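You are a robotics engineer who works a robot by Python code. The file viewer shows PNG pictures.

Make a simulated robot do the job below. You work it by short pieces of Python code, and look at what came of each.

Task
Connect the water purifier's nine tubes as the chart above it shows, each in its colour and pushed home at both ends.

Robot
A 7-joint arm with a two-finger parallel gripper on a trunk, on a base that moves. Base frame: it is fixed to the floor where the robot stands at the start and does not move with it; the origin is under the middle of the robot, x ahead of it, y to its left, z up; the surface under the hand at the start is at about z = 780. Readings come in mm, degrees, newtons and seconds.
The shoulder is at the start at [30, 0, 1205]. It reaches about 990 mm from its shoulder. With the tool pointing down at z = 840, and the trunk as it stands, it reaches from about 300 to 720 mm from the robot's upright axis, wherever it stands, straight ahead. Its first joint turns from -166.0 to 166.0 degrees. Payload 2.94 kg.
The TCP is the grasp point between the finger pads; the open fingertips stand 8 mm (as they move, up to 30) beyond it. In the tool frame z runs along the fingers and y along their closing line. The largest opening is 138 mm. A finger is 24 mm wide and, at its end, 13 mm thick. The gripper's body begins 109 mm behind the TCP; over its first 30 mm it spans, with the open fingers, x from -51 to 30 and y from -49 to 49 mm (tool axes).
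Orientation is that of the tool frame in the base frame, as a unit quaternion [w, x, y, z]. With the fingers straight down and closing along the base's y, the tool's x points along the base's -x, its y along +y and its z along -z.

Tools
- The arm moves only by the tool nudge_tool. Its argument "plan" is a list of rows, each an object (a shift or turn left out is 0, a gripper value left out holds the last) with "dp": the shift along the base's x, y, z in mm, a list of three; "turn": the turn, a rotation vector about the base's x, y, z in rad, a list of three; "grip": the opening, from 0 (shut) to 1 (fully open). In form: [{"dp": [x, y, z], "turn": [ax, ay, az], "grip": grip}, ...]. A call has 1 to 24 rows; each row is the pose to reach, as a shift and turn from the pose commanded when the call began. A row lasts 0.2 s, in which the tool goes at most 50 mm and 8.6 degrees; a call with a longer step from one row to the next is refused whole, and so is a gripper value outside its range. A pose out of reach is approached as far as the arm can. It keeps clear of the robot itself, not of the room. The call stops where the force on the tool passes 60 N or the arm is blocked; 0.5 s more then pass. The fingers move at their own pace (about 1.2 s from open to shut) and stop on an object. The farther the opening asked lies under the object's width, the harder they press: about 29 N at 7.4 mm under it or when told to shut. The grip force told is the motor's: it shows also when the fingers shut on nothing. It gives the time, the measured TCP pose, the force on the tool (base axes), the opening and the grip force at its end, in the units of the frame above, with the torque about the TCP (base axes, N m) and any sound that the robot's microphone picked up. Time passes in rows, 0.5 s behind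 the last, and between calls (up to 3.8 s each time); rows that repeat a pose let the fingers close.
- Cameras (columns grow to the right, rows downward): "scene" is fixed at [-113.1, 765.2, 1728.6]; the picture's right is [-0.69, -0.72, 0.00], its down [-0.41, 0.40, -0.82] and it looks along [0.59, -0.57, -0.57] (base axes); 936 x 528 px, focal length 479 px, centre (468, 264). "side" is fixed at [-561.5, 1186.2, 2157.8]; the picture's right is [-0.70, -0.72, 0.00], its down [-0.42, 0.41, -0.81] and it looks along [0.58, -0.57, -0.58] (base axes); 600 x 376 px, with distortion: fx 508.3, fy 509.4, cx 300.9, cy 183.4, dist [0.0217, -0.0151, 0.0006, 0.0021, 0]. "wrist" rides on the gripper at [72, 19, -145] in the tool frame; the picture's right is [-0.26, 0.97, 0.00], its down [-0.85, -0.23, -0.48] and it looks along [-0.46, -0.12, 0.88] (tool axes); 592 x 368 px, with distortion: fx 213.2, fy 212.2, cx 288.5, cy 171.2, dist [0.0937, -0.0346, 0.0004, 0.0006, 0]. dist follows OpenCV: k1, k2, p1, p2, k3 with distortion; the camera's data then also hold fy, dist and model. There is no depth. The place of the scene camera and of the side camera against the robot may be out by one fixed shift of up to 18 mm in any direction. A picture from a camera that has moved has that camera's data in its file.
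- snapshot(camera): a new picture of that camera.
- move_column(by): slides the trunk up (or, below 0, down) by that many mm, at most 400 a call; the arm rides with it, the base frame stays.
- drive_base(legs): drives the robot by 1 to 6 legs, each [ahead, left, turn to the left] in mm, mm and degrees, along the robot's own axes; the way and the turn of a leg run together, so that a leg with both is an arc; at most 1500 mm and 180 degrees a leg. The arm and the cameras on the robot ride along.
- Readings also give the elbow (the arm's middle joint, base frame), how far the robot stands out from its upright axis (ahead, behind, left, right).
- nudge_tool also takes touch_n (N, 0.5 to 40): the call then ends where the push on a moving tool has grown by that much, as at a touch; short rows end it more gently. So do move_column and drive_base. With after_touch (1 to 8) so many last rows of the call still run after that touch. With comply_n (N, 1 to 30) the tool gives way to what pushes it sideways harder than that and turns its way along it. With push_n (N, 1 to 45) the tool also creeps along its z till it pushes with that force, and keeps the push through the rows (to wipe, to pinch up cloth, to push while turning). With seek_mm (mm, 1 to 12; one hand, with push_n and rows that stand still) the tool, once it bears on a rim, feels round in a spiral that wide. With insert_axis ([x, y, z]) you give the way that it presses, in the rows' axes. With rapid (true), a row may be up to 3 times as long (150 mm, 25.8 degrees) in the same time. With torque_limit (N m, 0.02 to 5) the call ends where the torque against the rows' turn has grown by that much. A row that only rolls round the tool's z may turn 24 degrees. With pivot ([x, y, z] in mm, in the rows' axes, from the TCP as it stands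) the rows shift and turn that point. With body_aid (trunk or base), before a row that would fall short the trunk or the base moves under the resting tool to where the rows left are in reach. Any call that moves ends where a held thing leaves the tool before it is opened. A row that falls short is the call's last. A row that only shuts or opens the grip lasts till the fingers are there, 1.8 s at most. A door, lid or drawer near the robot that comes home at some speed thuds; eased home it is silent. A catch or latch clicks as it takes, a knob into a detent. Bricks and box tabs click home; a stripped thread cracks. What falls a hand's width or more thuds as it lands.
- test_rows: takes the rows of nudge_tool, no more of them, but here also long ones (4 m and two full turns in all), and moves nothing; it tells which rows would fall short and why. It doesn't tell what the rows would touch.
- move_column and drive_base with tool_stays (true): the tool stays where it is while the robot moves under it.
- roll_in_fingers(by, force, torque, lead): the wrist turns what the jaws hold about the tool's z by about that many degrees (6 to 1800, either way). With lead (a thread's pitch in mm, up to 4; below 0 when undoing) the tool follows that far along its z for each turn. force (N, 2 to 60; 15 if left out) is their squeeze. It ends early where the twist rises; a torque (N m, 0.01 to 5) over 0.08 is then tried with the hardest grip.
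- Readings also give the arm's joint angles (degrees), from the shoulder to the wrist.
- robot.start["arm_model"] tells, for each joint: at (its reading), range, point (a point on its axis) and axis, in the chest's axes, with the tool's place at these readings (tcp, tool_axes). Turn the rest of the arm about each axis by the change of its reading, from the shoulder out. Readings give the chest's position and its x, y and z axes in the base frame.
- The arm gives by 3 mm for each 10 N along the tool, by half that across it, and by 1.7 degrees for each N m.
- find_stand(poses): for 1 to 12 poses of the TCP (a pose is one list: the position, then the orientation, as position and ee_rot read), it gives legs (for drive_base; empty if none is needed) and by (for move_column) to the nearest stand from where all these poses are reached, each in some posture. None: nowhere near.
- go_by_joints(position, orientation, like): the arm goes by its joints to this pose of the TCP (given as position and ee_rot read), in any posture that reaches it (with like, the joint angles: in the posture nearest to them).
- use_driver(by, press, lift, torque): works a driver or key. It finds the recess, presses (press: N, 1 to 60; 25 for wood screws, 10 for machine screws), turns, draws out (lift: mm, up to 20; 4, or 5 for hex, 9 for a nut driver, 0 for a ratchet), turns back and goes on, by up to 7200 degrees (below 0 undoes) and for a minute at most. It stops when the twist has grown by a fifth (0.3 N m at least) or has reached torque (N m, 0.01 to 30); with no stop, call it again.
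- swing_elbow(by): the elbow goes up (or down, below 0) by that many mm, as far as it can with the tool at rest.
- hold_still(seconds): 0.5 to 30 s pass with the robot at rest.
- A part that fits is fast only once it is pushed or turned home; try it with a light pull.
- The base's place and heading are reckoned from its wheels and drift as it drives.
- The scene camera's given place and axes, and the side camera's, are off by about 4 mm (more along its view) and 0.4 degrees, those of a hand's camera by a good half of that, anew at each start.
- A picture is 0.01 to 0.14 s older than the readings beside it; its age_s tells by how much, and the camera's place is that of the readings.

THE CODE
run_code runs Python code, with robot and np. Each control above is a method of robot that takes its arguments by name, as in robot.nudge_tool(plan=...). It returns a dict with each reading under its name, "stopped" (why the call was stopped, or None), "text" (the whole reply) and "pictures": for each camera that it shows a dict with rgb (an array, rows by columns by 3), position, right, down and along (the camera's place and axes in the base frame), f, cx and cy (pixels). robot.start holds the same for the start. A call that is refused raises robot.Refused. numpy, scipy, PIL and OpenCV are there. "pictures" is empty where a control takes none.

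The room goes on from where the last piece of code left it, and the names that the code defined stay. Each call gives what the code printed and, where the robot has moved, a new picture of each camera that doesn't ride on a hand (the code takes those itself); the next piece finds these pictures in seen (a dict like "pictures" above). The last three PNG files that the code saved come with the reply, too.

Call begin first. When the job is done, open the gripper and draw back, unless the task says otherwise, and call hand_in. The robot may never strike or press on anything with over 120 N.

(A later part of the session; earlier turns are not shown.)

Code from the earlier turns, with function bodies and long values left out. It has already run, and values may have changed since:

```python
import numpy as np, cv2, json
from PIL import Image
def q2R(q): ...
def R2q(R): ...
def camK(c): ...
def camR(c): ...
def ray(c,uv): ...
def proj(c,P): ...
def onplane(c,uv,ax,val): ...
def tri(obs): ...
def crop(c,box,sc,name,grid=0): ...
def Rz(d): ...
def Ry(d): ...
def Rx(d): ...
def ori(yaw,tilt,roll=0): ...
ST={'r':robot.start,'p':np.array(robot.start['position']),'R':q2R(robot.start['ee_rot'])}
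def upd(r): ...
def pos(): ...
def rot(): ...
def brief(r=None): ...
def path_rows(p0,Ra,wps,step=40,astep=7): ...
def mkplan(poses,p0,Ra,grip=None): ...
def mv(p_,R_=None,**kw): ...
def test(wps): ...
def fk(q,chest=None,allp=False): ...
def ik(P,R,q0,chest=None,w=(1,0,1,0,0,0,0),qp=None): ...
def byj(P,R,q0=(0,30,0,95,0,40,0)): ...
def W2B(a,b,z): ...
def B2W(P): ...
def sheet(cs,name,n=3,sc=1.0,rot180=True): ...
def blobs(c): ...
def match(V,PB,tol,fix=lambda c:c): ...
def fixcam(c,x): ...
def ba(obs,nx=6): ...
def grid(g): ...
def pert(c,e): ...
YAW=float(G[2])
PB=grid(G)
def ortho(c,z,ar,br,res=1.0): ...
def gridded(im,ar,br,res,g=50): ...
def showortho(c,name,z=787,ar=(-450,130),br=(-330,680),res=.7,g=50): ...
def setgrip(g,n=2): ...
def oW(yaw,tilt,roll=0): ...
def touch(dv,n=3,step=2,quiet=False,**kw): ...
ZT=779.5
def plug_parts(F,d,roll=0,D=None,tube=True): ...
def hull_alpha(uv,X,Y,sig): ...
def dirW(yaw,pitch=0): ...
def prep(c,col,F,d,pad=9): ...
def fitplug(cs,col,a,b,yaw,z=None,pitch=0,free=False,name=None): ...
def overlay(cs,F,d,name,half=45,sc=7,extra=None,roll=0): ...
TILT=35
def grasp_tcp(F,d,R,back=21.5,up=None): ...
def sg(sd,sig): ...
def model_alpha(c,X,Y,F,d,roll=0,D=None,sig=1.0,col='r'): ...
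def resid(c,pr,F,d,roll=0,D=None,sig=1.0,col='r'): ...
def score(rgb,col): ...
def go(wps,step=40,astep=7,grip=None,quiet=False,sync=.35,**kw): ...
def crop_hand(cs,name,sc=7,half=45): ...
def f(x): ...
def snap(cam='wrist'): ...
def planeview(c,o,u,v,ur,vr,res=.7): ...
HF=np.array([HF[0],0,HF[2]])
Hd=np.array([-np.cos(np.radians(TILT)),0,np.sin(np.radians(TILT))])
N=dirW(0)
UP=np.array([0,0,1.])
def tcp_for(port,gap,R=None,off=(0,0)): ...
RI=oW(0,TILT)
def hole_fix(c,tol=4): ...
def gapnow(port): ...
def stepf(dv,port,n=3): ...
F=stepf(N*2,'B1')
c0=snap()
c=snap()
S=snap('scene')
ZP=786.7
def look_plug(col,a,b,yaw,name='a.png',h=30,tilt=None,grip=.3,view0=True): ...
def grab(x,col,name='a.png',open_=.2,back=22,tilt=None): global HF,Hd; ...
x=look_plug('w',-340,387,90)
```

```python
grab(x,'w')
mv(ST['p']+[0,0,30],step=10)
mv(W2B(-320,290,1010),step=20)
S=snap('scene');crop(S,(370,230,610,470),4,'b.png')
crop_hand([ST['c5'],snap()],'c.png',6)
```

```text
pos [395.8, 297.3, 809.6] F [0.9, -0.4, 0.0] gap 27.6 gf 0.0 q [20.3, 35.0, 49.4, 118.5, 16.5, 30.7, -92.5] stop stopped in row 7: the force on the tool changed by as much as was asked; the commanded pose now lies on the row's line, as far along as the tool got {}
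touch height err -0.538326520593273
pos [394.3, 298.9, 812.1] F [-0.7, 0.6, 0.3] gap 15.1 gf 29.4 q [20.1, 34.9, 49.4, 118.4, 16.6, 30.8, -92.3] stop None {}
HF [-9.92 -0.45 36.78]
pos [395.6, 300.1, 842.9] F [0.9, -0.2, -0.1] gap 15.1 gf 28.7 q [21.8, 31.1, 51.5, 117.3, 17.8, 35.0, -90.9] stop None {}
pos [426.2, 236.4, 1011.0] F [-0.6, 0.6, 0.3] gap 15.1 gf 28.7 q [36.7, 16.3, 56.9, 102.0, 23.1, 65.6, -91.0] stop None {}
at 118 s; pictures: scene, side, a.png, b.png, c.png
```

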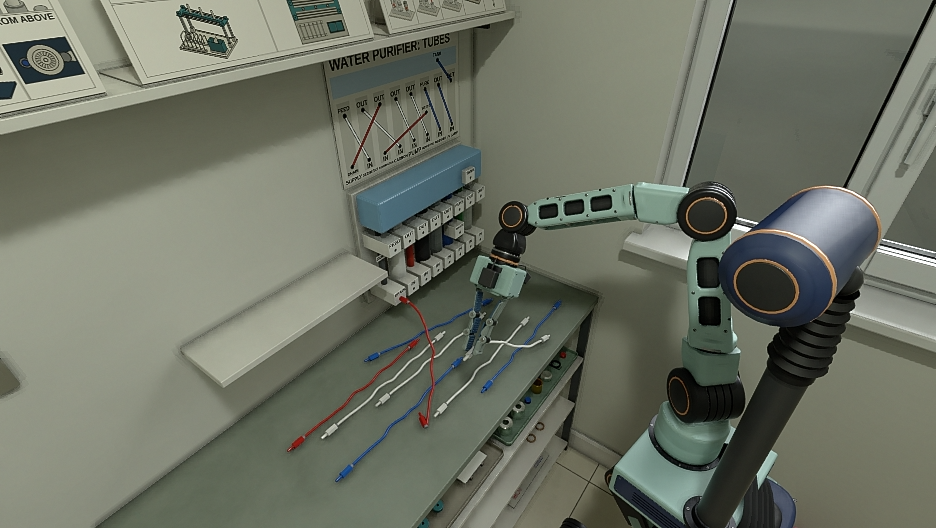

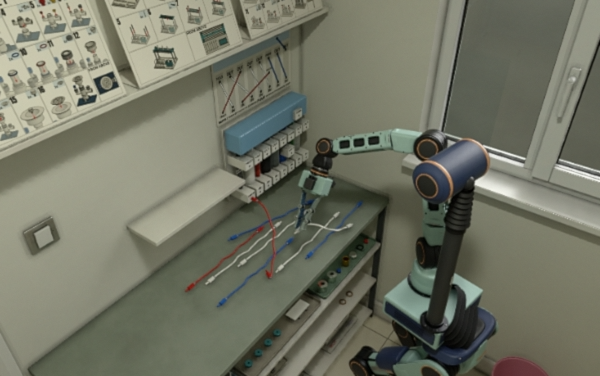

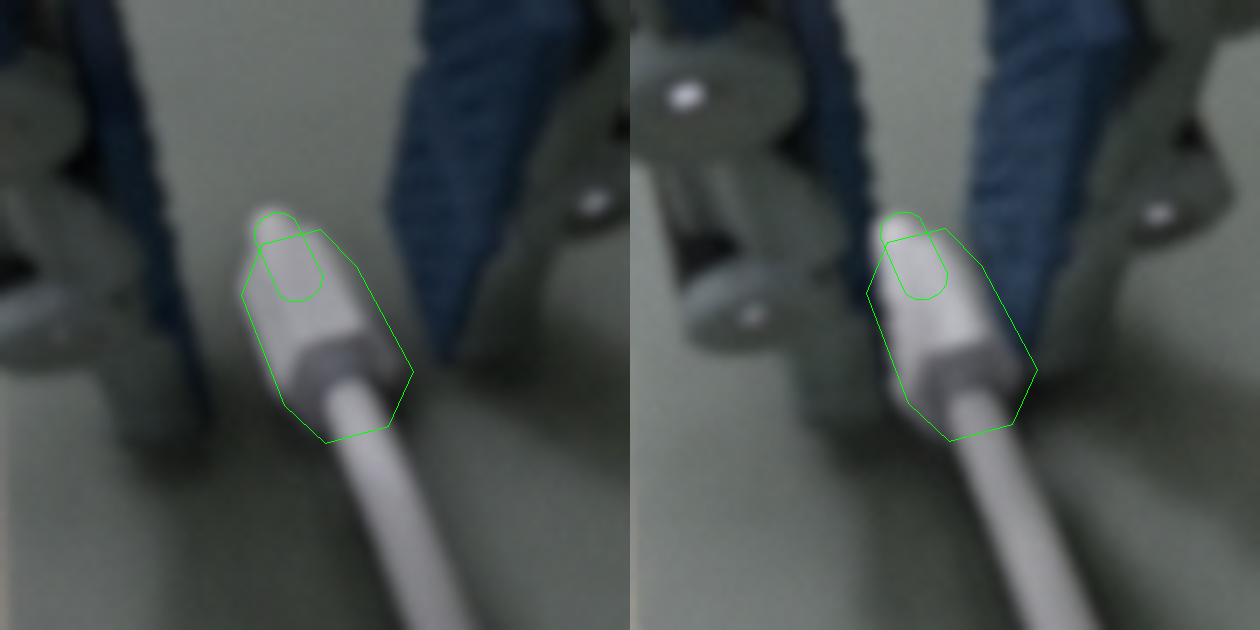

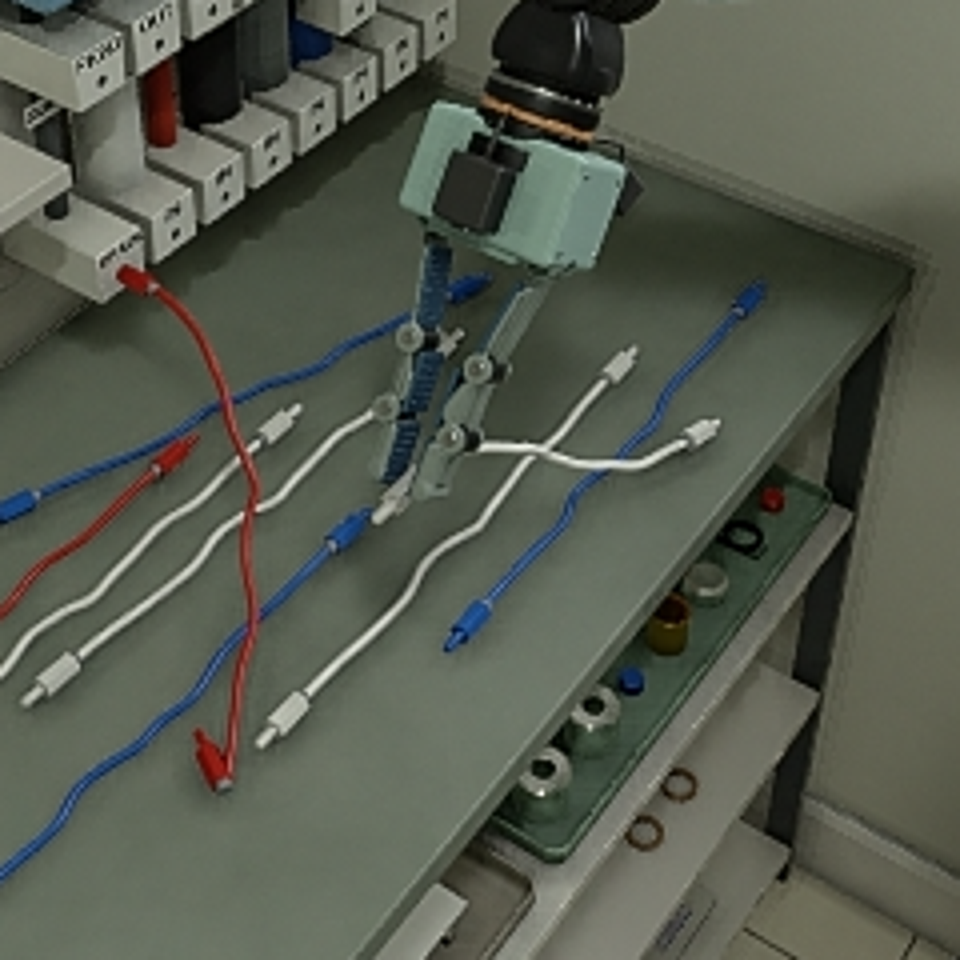

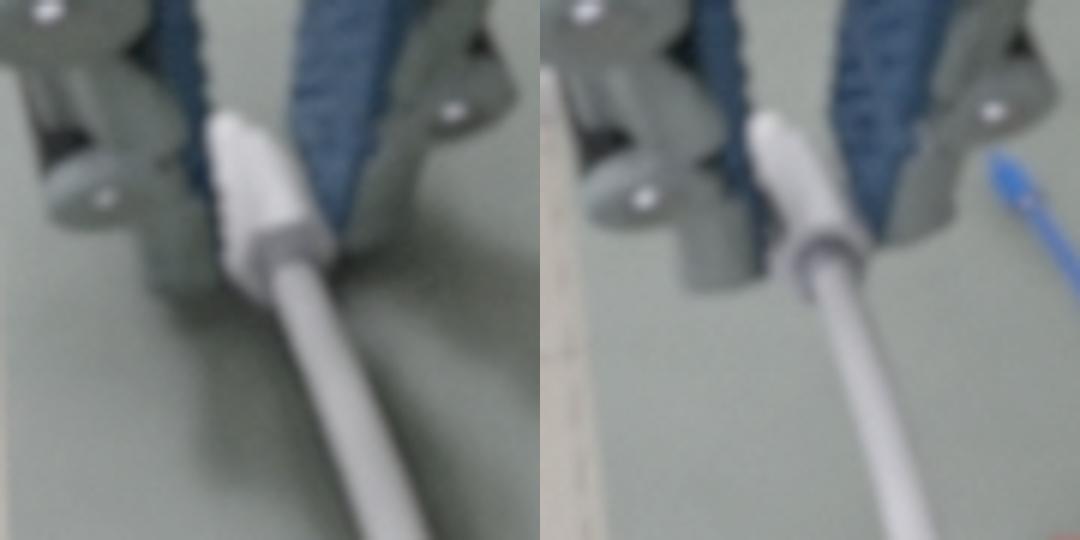

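```python
o_=W2B(-320,290,0);u_=W2B(-340,0,0)-o_;u_/=np.linalg.norm(u_)
Image.fromarray(planeview(S,o_,u_,UP,(-80,420),(740,1100),.5)).save('a.png')
c=snap();Image.fromarray(c['rgb'][::-1,::-1]).resize((1184,736),Image.BICUBIC).save('c.png')
crop(S,(470,310,570,380),10,'b.png')
```

```text
at 118 s; pictures: a.png, c.png, b.png
```

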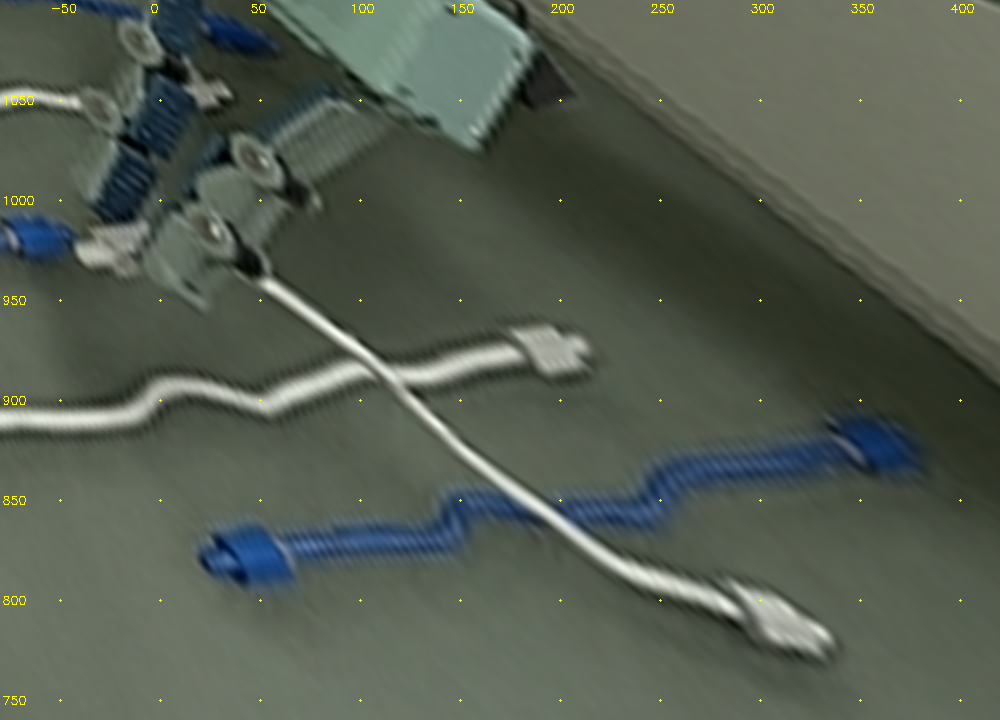

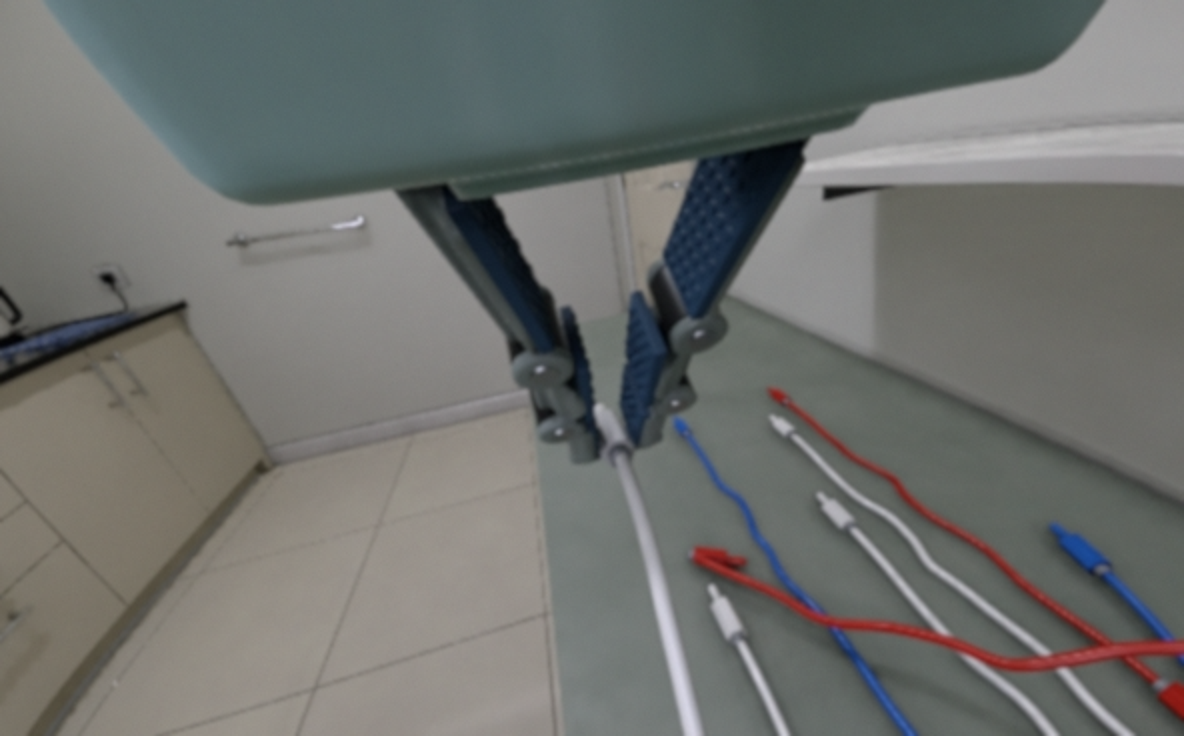

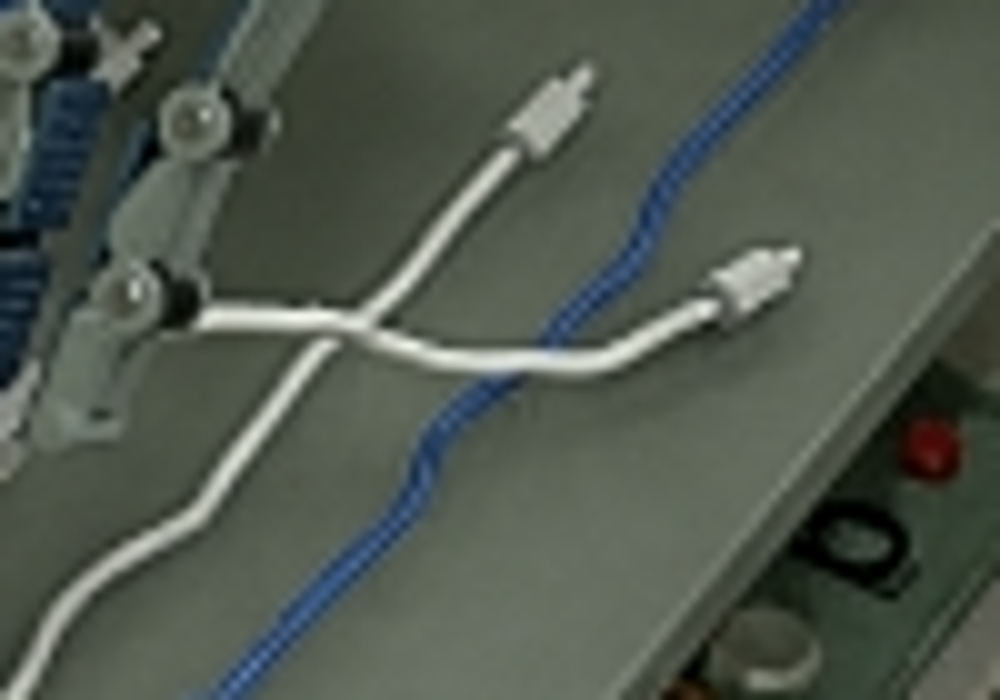

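```python
mv(W2B(-310,190,1100),oW(70,TILT),step=20)
S1=snap('scene')
def column(by):
    r=upd(robot.move_column(by=by)); ST['p']=ST['p']+[0,0,by]; ST['p']+=0.5*(pos()-ST['p']); brief(r)
column(80)
mv(W2B(-260,60,1230),oW(40,TILT),step=15)
S2=snap('scene')
Image.fromarray(np.hstack([S1['rgb'][150:480,360:660],S2['rgb'][150:480,360:660]])).resize((1500,825),Image.BICUBIC).save('b.png')
c=snap();Image.fromarray(c['rgb'][::-1,::-1]).resize((1184,736),Image.BICUBIC).save('c.png')
```

```text
pos [456.3, 139.3, 1100.2] F [0.1, 0.5, -0.8] gap 15.1 gf 28.4 q [50.3, 3.2, 50.4, 96.7, 32.8, 76.8, -86.6] stop None {}
pos [455.5, 139.3, 1180.8] F [0.1, -0.5, 0.1] gap 15.1 gf 28.7 q [50.7, 3.3, 50.9, 96.8, 32.8, 76.7, -86.7] stop None {}
pos [528.6, 22.3, 1230.3] F [0.9, -0.4, 0.0] gap 15.1 gf 28.3 q [53.1, 5.8, 43.2, 86.0, 27.6, 73.5, -65.4] stop None {}
at 125 s; pictures: scene, side, b.png, c.png
```

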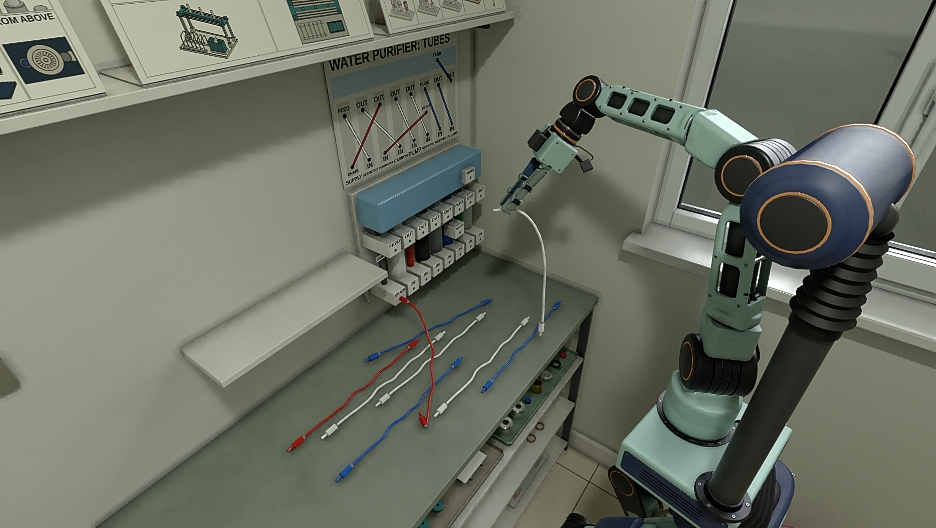

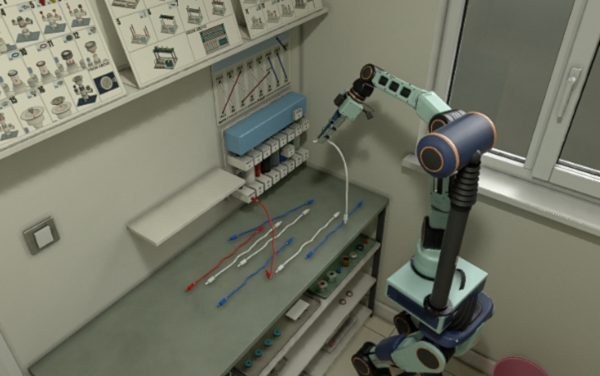

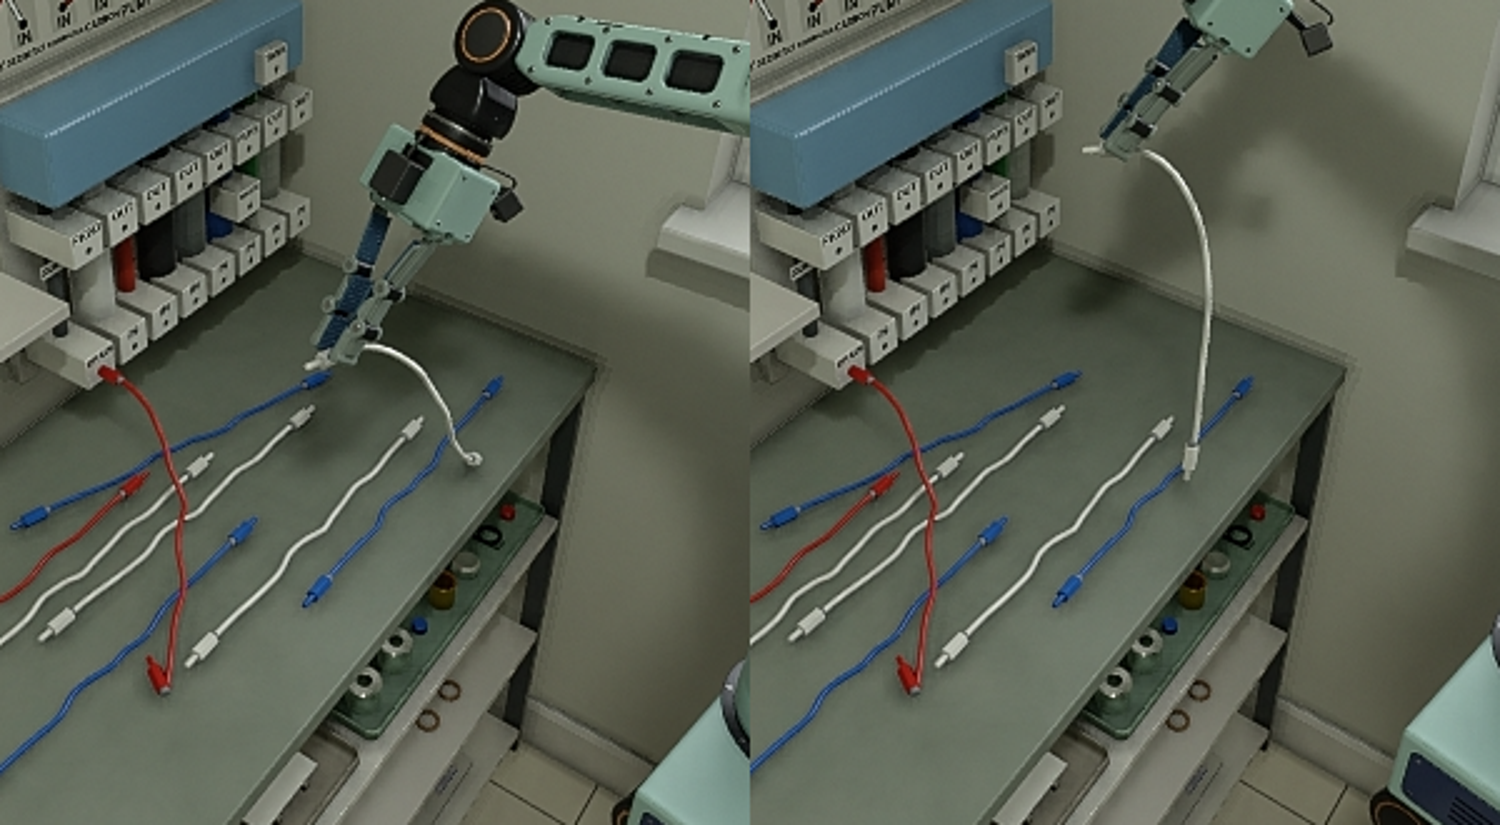

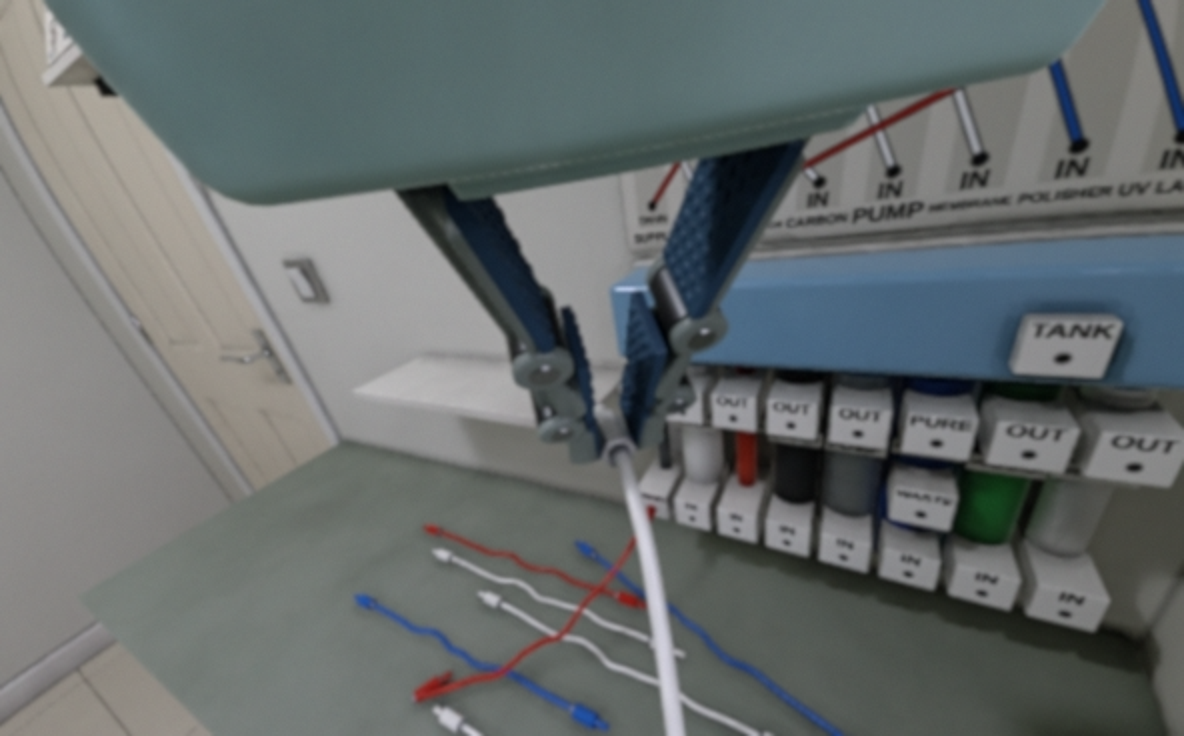

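```python
mv(W2B(-125,-95,1230),oW(45,TILT),step=15)
robot.hold_still(seconds=1.5)
column(-60)
go([(W2B(-115,-65,1145),oW(45,TILT)),(W2B(-100,10,1090),oW(40,TILT))],step=15)
S1=snap('scene')
column(-20)
go([(W2B(-88,90,1010),oW(25,TILT)),(W2B(-82,130,955),RI),(tcp_for('B2',45),RI)],step=15,astep=4)
S2=snap('scene')
def aim(port,name='a.png'):
    c=snap();t,n=hole_fix(c);print('holes',n,'true-cmd in W',(pos()+t-ST['p'])@Rz(YAW))
    if n>=2: ST['p']=ST['p']+0.7*(pos()+t-ST['p'])
    overlay([c],pos()+rot()@HF,rot()@Hd,name,extra=[PB[port]-t],sc=8); ST['ca']=c
aim('B2')
Image.fromarray(np.hstack([S1['rgb'][150:480,360:660],S2['rgb'][150:480,360:660]])).resize((1500,825),Image.BICUBIC).save('b.png')
```

```text
OFF 15.975264751014207 0.679279134598457 clock: 131.2
position: [675.3, -98.0, 1229.6]
ee_rot: [0.269, -0.437, 0.847, 0.137]
force: [0.9, 0.1, -0.5]
torque: [-0.01, 0.01, -0.01]
finger_gap: 15.1
gripper_force: 28.4
joint angles: [25.3, 52.8, 33.2, 9.8, 4.8, 104.6, -60.4]
elbow: [313.0, -113.7, 1257.3]
out of reach, approached as far as the arm can: row 14 (row 14: the arm is stretched; short by 16.0 mm and 0.0 degrees)
joints allow a turn about the tool's z of: [230.0, -110.0]
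trunk travel left (down, up): [-285.0, 169.0]
robot x, y, heading: [-0.4, 0.2, -0.0]
stands out: [706.0, 283.0, 283.0, 283.0]
chest position: [-0.4, 0.3, 1062.8]
chest axes: [[1.0, 0.0, -0.0002], [0.0, 1.0, 0.0], [0.0002, 0.0, 1.0]]
Traceback (most recent call last):
  File "code29", line 2, in <module>
    mv(W2B(-125,-95,1230),oW(45,TILT),step=15)
    ~~^^^^^^^^^^^^^^^^^^^^^^^^^^^^^^^^^^^^^^^^
  File "code4", line 47, in mv
    def mv(p_,R_=None,**kw): return go([(np.array(p_,float),ST['R'] if R_ is None else R_)],**kw)
                                    ~~^^^^^^^^^^^^^^^^^^^^^^^^^^^^^^^^^^^^^^^^^^^^^^^^^^^^^^^^^^^
  File "code17", line 13, in go
    print('OFF',e,ea,r['text']); raise RuntimeError('off')
                                 ^^^^^^^^^^^^^^^^^^^^^^^^^
RuntimeError: off
at 131 s; pictures: scene, side
```

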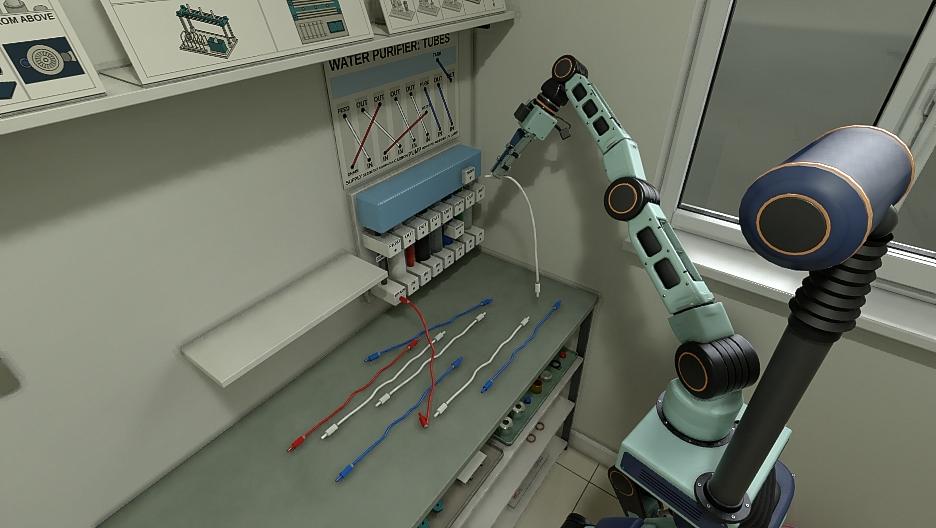

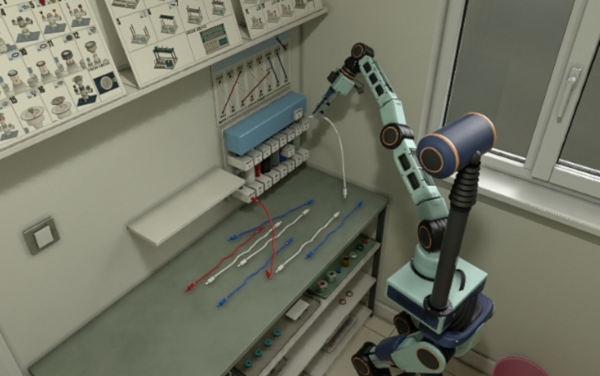

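```python
def resync():
    ST['p']=pos();ST['R']=rot()
r=upd(robot.nudge_tool(plan=[{'dp':[0,0,-10.*i]} for i in range(1,5)]));brief();print(ST['p']+[0,0,-40]);resync()
go([(W2B(-115,-65,1145),oW(45,TILT)),(W2B(-100,10,1090),oW(40,TILT))],step=15)
S1=snap('scene')
column(-80)
go([(W2B(-88,90,1010),oW(25,TILT)),(W2B(-82,130,955),RI),(tcp_for('B2',45),RI)],step=15,astep=4)
S2=snap('scene')
def aim(port,name='a.png'):
    c=snap();t,n=hole_fix(c);print('holes',n,'true-cmd in W',(pos()+t-ST['p'])@Rz(YAW))
    if n>=2: ST['p']=ST['p']+0.7*(pos()+t-ST['p'])
    overlay([c],pos()+rot()@HF,rot()@Hd,name,extra=[PB[port]-t],sc=8); ST['ca']=c
aim('B2')
Image.fromarray(np.hstack([S1['rgb'][150:480,360:660],S2['rgb'][150:480,360:660]])).resize((1500,825),Image.BICUBIC).save('b.png')
```

```text
pos [674.5, -98.3, 1187.6] F [0.2, -0.4, 0.0] gap 15.1 gf 28.6 q [36.3, 44.0, 39.6, 39.3, 4.9, 87.4, -63.6] stop None {}
[ 688.29 -107.29 1190.  ]
pos [694.7, 1.6, 1092.2] F [-0.4, 0.5, -0.4] gap 15.1 gf 29.2 q [33.7, 38.2, 39.0, 66.9, 6.3, 60.7, -58.0] stop None {}
pos [696.6, 1.8, 1013.1] F [0.9, -0.1, 0.1] gap 15.1 gf 28.9 q [33.0, 37.9, 37.6, 66.9, 7.4, 60.8, -58.8] stop None {}
pos [697.3, 128.9, 932.7] F [-0.7, 0.1, 0.0] gap 15.1 gf 28.3 q [-4.1, 28.0, 9.6, 90.1, -11.1, 27.6, 9.2] stop None {}
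holes 5 true-cmd in W [-0.53  0.43  0.89]
at 144 s; pictures: scene, side, a.png, b.png
```

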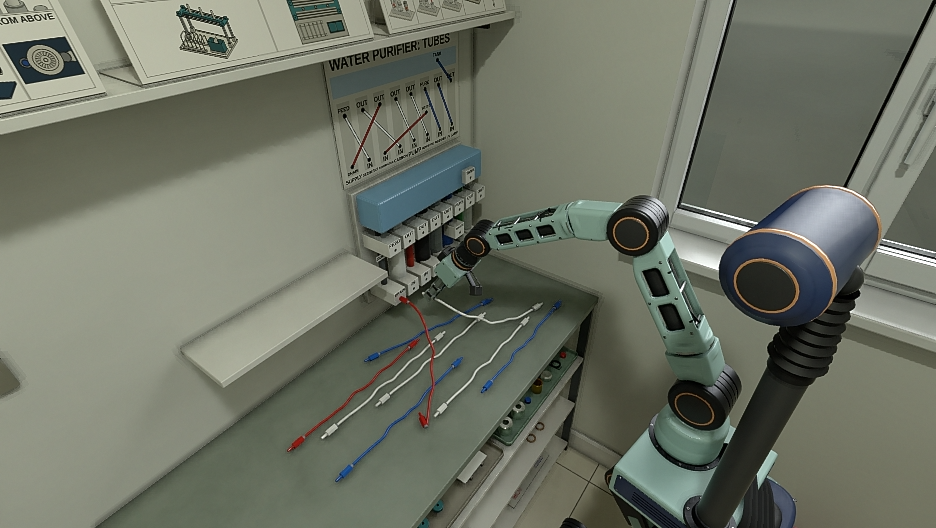

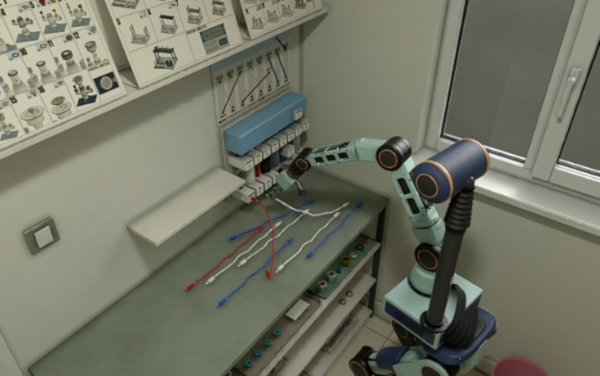

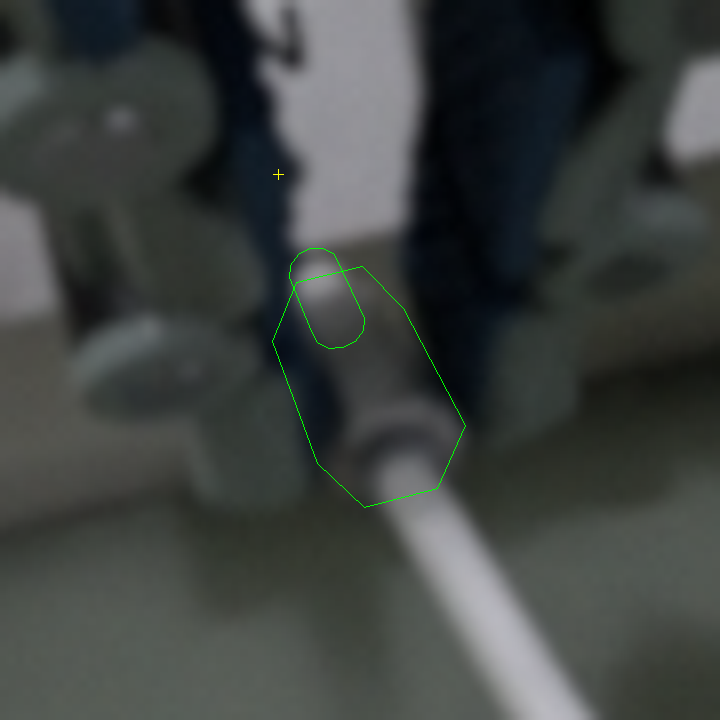

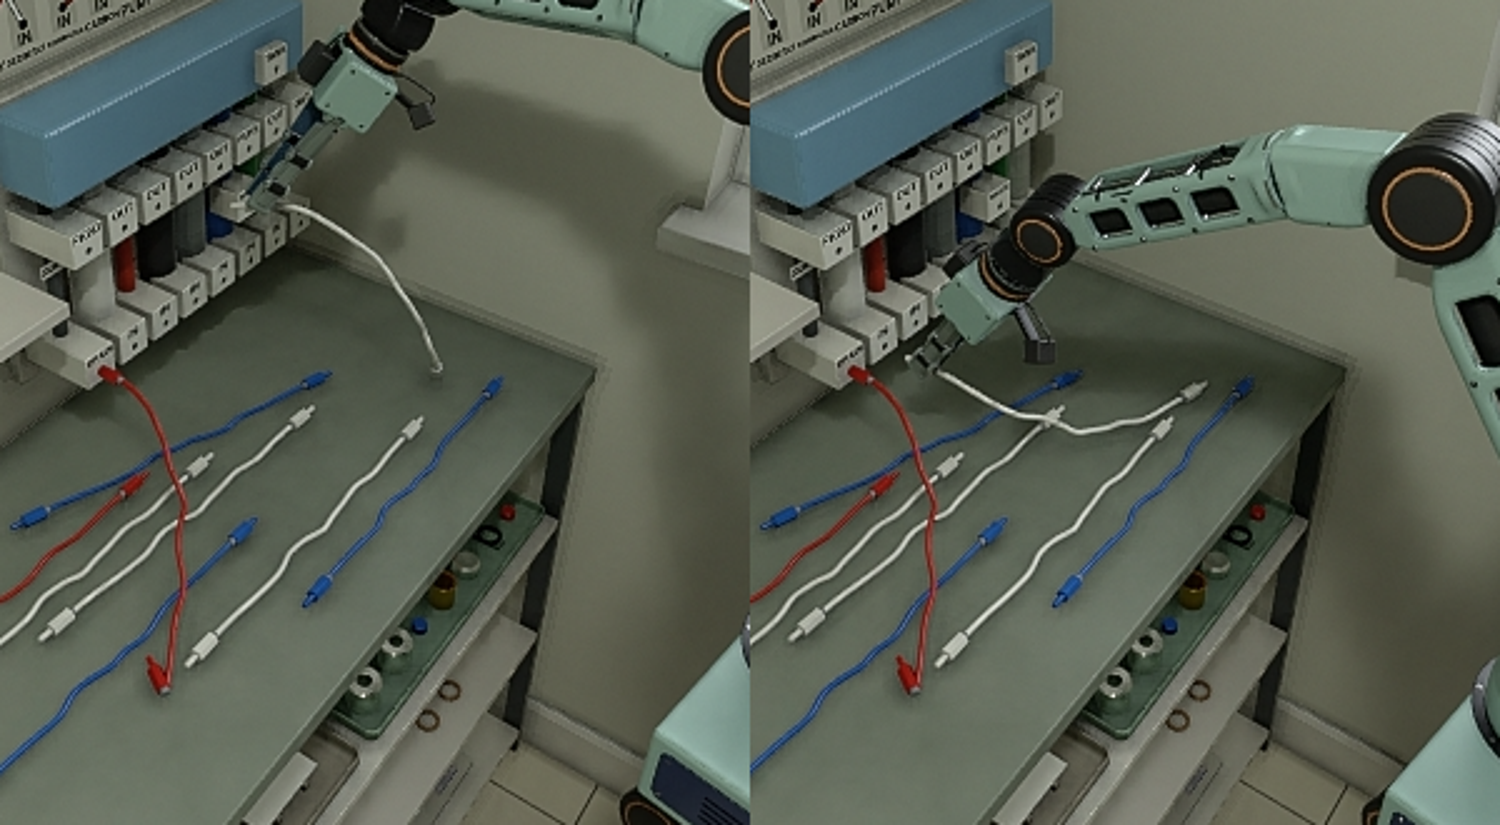

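```python
def stepf(dv,port,n=3,verbose=True):
    dv=np.array(dv,float)
    r=upd(robot.nudge_tool(plan=[{'dp':[float(x) for x in dv]}]*n)); ST['p']=ST['p']+dv
    F=np.array(r.get('mean force',r['force']))@Rz(YAW)
    h=r.get('heard')
    if h: ST['heard'].append(h)
    if verbose: print(' cmd %.1f'%((ST['p']+ST['R']@HF-PB[port])@N),'meas',gapnow(port).round(1),'F',F.round(1),'gap',r['finger_gap'],r['stopped'] or '',h or '')
    return F
def enter(port,R=None,off=(0,0)):
    R=RI if R is None else R
    ST['heard']=[]
    mv(tcp_for(port,22,R,off),R,sync=0,step=10,quiet=True)
    r=touch(N*18,4,1,quiet=True); g=gapnow(port); print('first touch',g,np.array(r['force'])@Rz(YAW),bool(r['stopped']))
    return g[0]>-11.5
def seat(port,fmax=19):
    for i in range(14):
        F=stepf(N*(2.5 if i<3 else 1.8),port)
        if -F[0]>fmax: break
    g0=gapnow(port)[0]
    F=stepf(-N*(abs(F[0])*0.42),port)
    for i in range(5):
        F=stepf(-N*1.5,port)
        if F[0]>5.5: break
    ok=F[0]>5.5 and abs(gapnow(port)[0]-g0)<2.5
    stepf(N*F[0]*0.42,port)
    print('heard',ST['heard'],'holds',ok,'depth',g0)
    return ok and len(ST['heard'])>0
def release(back=40,g=.21):
    setgrip(g,2); mv(ST['p']-ST['R'][:,2]*back,step=10); ST['cr']=snap()
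if enter('B2') and seat('B2'):
    release(); crop_hand([ST['cr']],'c.png',6,70)
```

```text
first touch [-7.72 -1.59  0.2 ] [ 0.2  -0.04 -0.2 ] True
 cmd -5.2 meas [-5.2 -1.5  0.3] F [-3.3  0.5  0.2] gap 15.1  
 cmd -2.7 meas [-3.7 -0.9 -0.6] F [-3.7  0.1  0.1] gap 15.1  
 cmd -0.2 meas [-3.2 -0.2 -0.8] F [-6.8  0.3  0.6] gap 15.1  
 cmd 1.6 meas [-2.3 -1.1 -0.1] F [-10.7   0.6   1.7] gap 15.1  
 cmd 3.4 meas [-2.  -1.1 -0.1] F [-12.    0.9   0.6] gap 15.1  
 cmd 5.2 meas [ 2.9 -1.1 -0.6] F [-10.    1.3   2.1] gap 15.1  snap
 cmd 7.0 meas [ 2.7 -1.3 -0.5] F [-12.4  -0.4   1.2] gap 15.1  
 cmd 8.8 meas [ 2.6 -1.4 -0.5] F [-15.9  -0.1   1.5] gap 15.1  
 cmd 10.6 meas [ 2.7 -1.3 -0.5] F [-19.6   0.    2.6] gap 15.1  
 cmd 2.4 meas [ 2.7 -1.4 -0.5] F [-4.8  0.   1.3] gap 15.1  
 cmd 0.9 meas [ 2.7 -1.4 -0.6] F [-0.1  0.5 -0.2] gap 15.1  
 cmd -0.6 meas [ 2.5 -1.3 -0.6] F [ 3.1 -0.2 -0.2] gap 15.1  
 cmd -2.1 meas [ 2.1 -0.8 -0.3] F [ 7.1  0.4 -1.3] gap 15.1  
 cmd 0.9 meas [ 2.1 -0.8 -0.2] F [0.7 0.2 0.5] gap 15.1  
heard ['snap'] holds True depth 2.715183409467969
pos [721.0, 130.4, 964.5] F [0.4, -0.1, -0.3] gap 29.3 gf 0.0 q [-3.8, 30.1, 10.2, 81.3, -10.1, 34.2, 7.4] stop None {}
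at 161 s; pictures: scene, side, c.png
```

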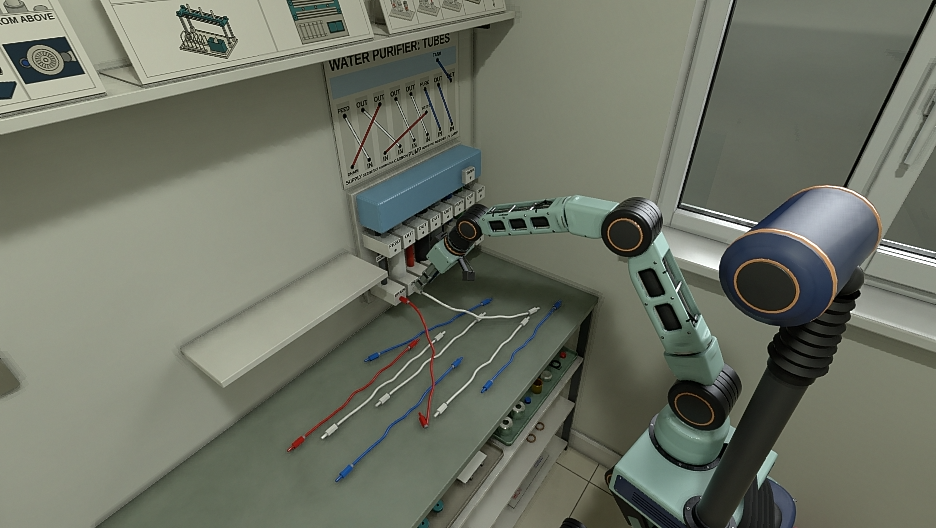

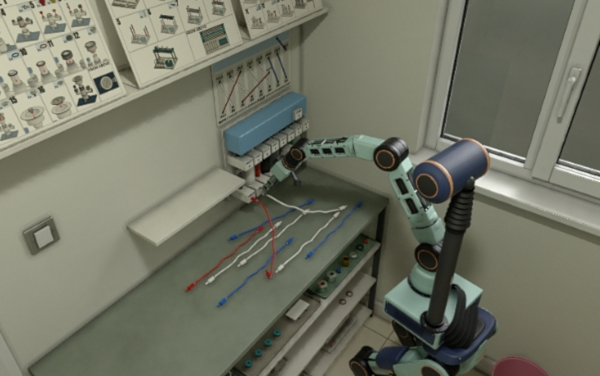

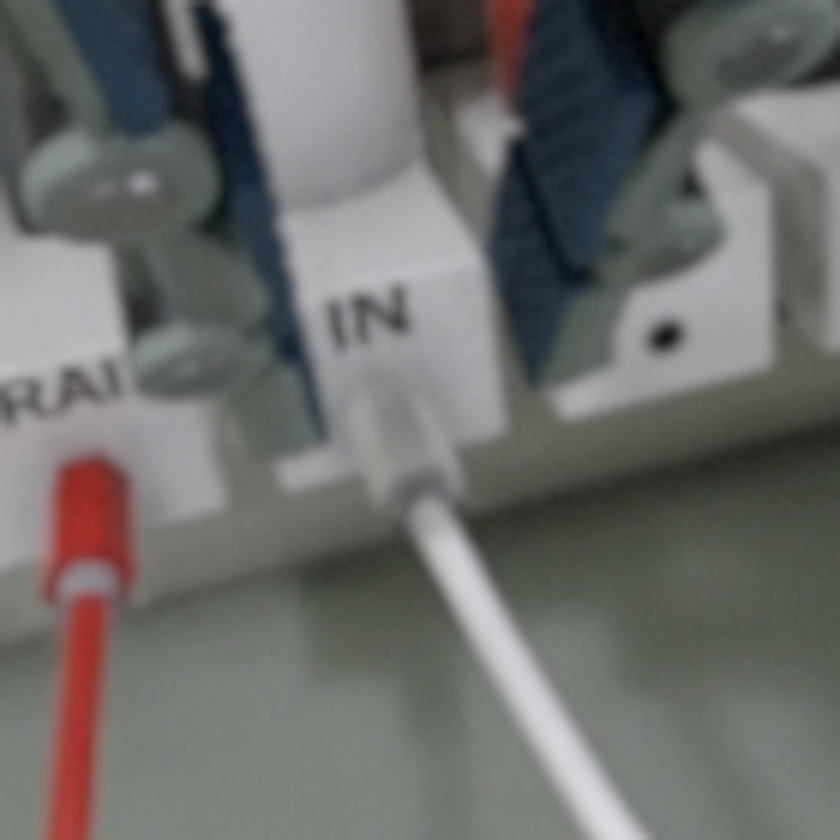

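```python
def survey(a,b,yaw=0,tilt=0,z=980,name='b.png',ar=(-400,100),br=(-300,450),res=.55):
    mv(W2B(a,b,z),oW(yaw,tilt),grip=1.0); c=snap(); showortho(c,name,z=ZP,ar=ar,br=br,res=res); ST['cv']=c; return c
mv(W2B(-170,80,1000),oW(-20,20))
c=survey(-230,-90,-90,-5,z=960,br=(-300,200),res=.45)
```

```text
pos [614.5, 56.1, 1001.0] F [-0.3, 0.3, -0.3] gap 29.3 gf 0.2 q [-5.3, 19.3, 3.8, 85.6, -8.8, 56.4, 22.1] stop None {}
pos [585.1, -123.7, 959.3] F [-0.2, -1.6, -0.2] gap 137.6 gf 0.1 q [9.0, 34.0, -9.6, 67.7, 10.0, 81.3, 61.3] stop None {}
at 166 s; pictures: scene, side, b.png
```

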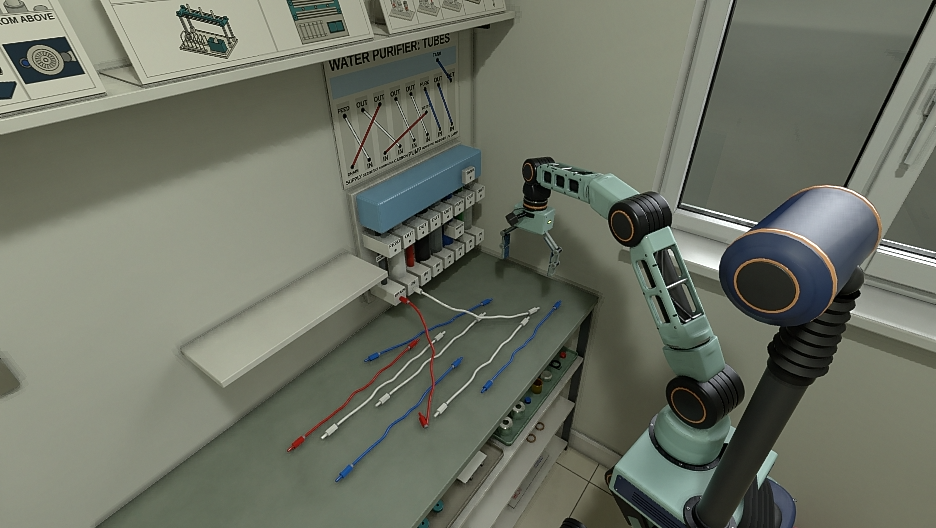

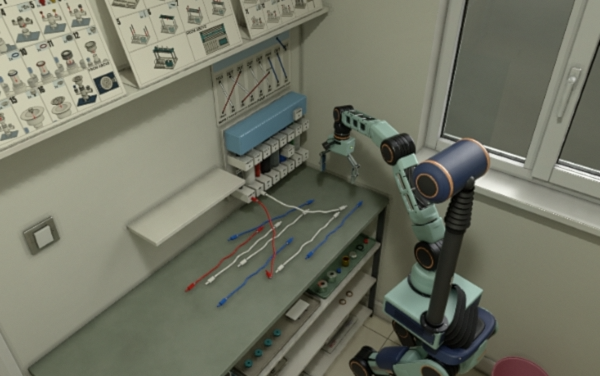

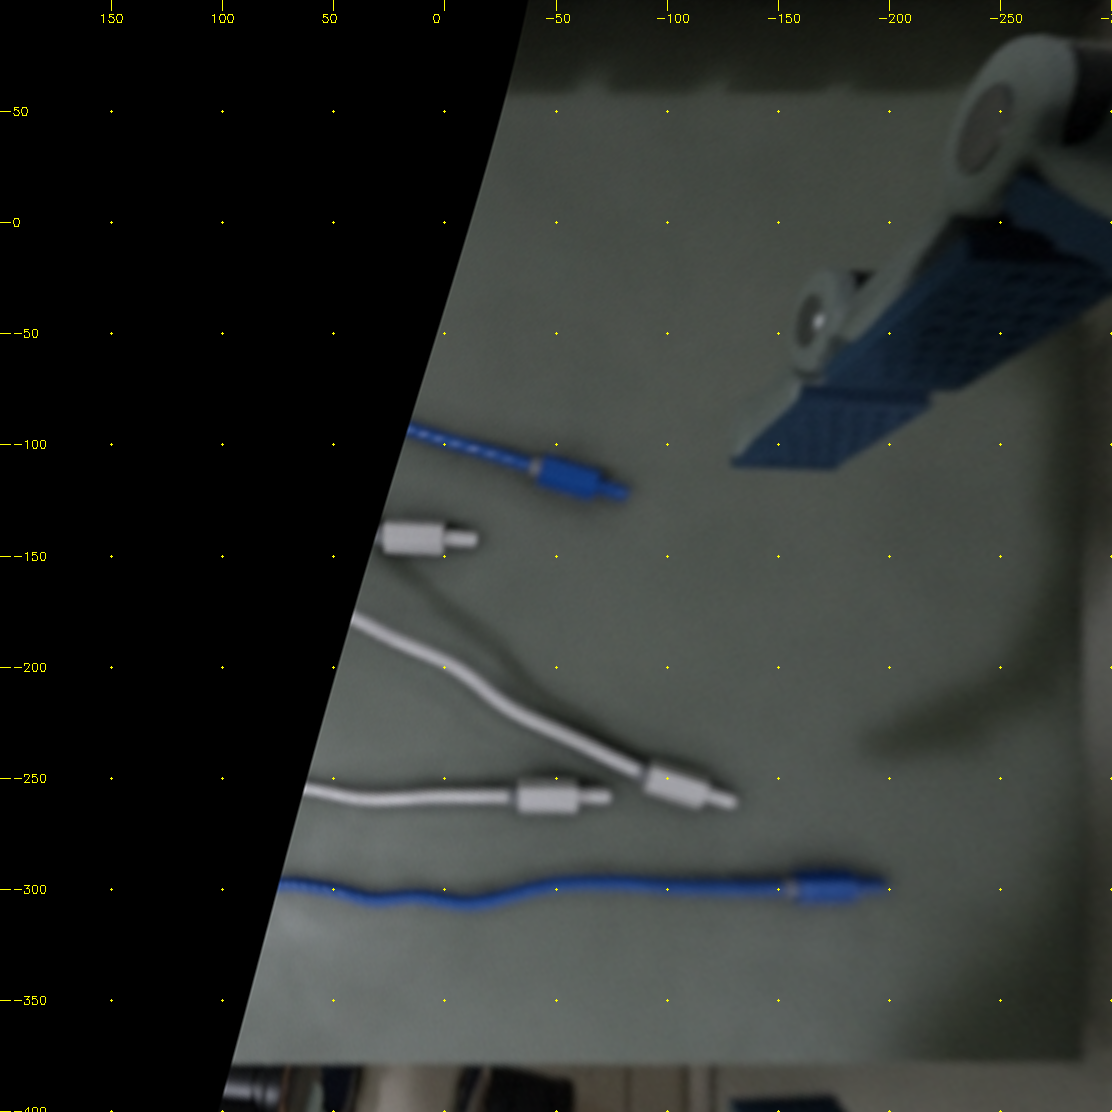

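```python
x=look_plug('w',-257,-118,-105,name='b.png')
assert np.hypot(x[0]+257,x[1]+118)<5 and abs(x[2]+105)<6
grab(x,'w',back=23)
mv(ST['p']+[0,0,30],step=10)
crop_hand([ST['c5'],snap()],'c.png',6)
```

```text
pos [563.7, -162.6, 870.9] F [-0.3, 0.6, 1.1] gap 82.2 gf 0.0 q [13.2, 35.8, -11.6, 80.1, 15.7, 68.2, 65.5] stop None {}
v0 [-258.66 -117.56 -110.01  786.7     0.  ]
pos [565.6, -124.3, 842.0] F [0.4, -1.3, -0.1] gap 41.4 gf 0.1 q [-22.7, 43.5, -30.0, 85.5, -16.4, 61.9, 107.6] stop None {}
v1 [-260.85 -122.59 -110.27  786.7     0.  ]
both [-258.97 -117.78 -110.54  786.7     0.  ]
pos [565.8, -123.1, 812.5] F [0.5, 1.4, 0.7] gap 27.5 gf 0.0 q [-22.6, 46.6, -29.6, 85.9, -15.6, 59.4, 109.3] stop stopped in row 7: the force on the tool changed by as much as was asked; the commanded pose now lies on the row's line, as far along as the tool got {}
touch height err 2.3616734794067042
pos [564.6, -124.3, 812.1] F [0.8, -1.5, -0.4] gap 15.2 gf 28.8 q [-22.6, 46.3, -29.7, 86.1, -15.7, 59.3, 109.2] stop None {}
HF [-10.69  -0.14  37.33]
pos [563.5, -123.9, 842.1] F [0.6, 0.3, -0.7] gap 15.2 gf 28.6 q [-23.0, 43.7, -30.3, 85.2, -16.0, 62.4, 107.8] stop None {}
at 175 s; pictures: scene, side, b.png, a.png, c.png
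```

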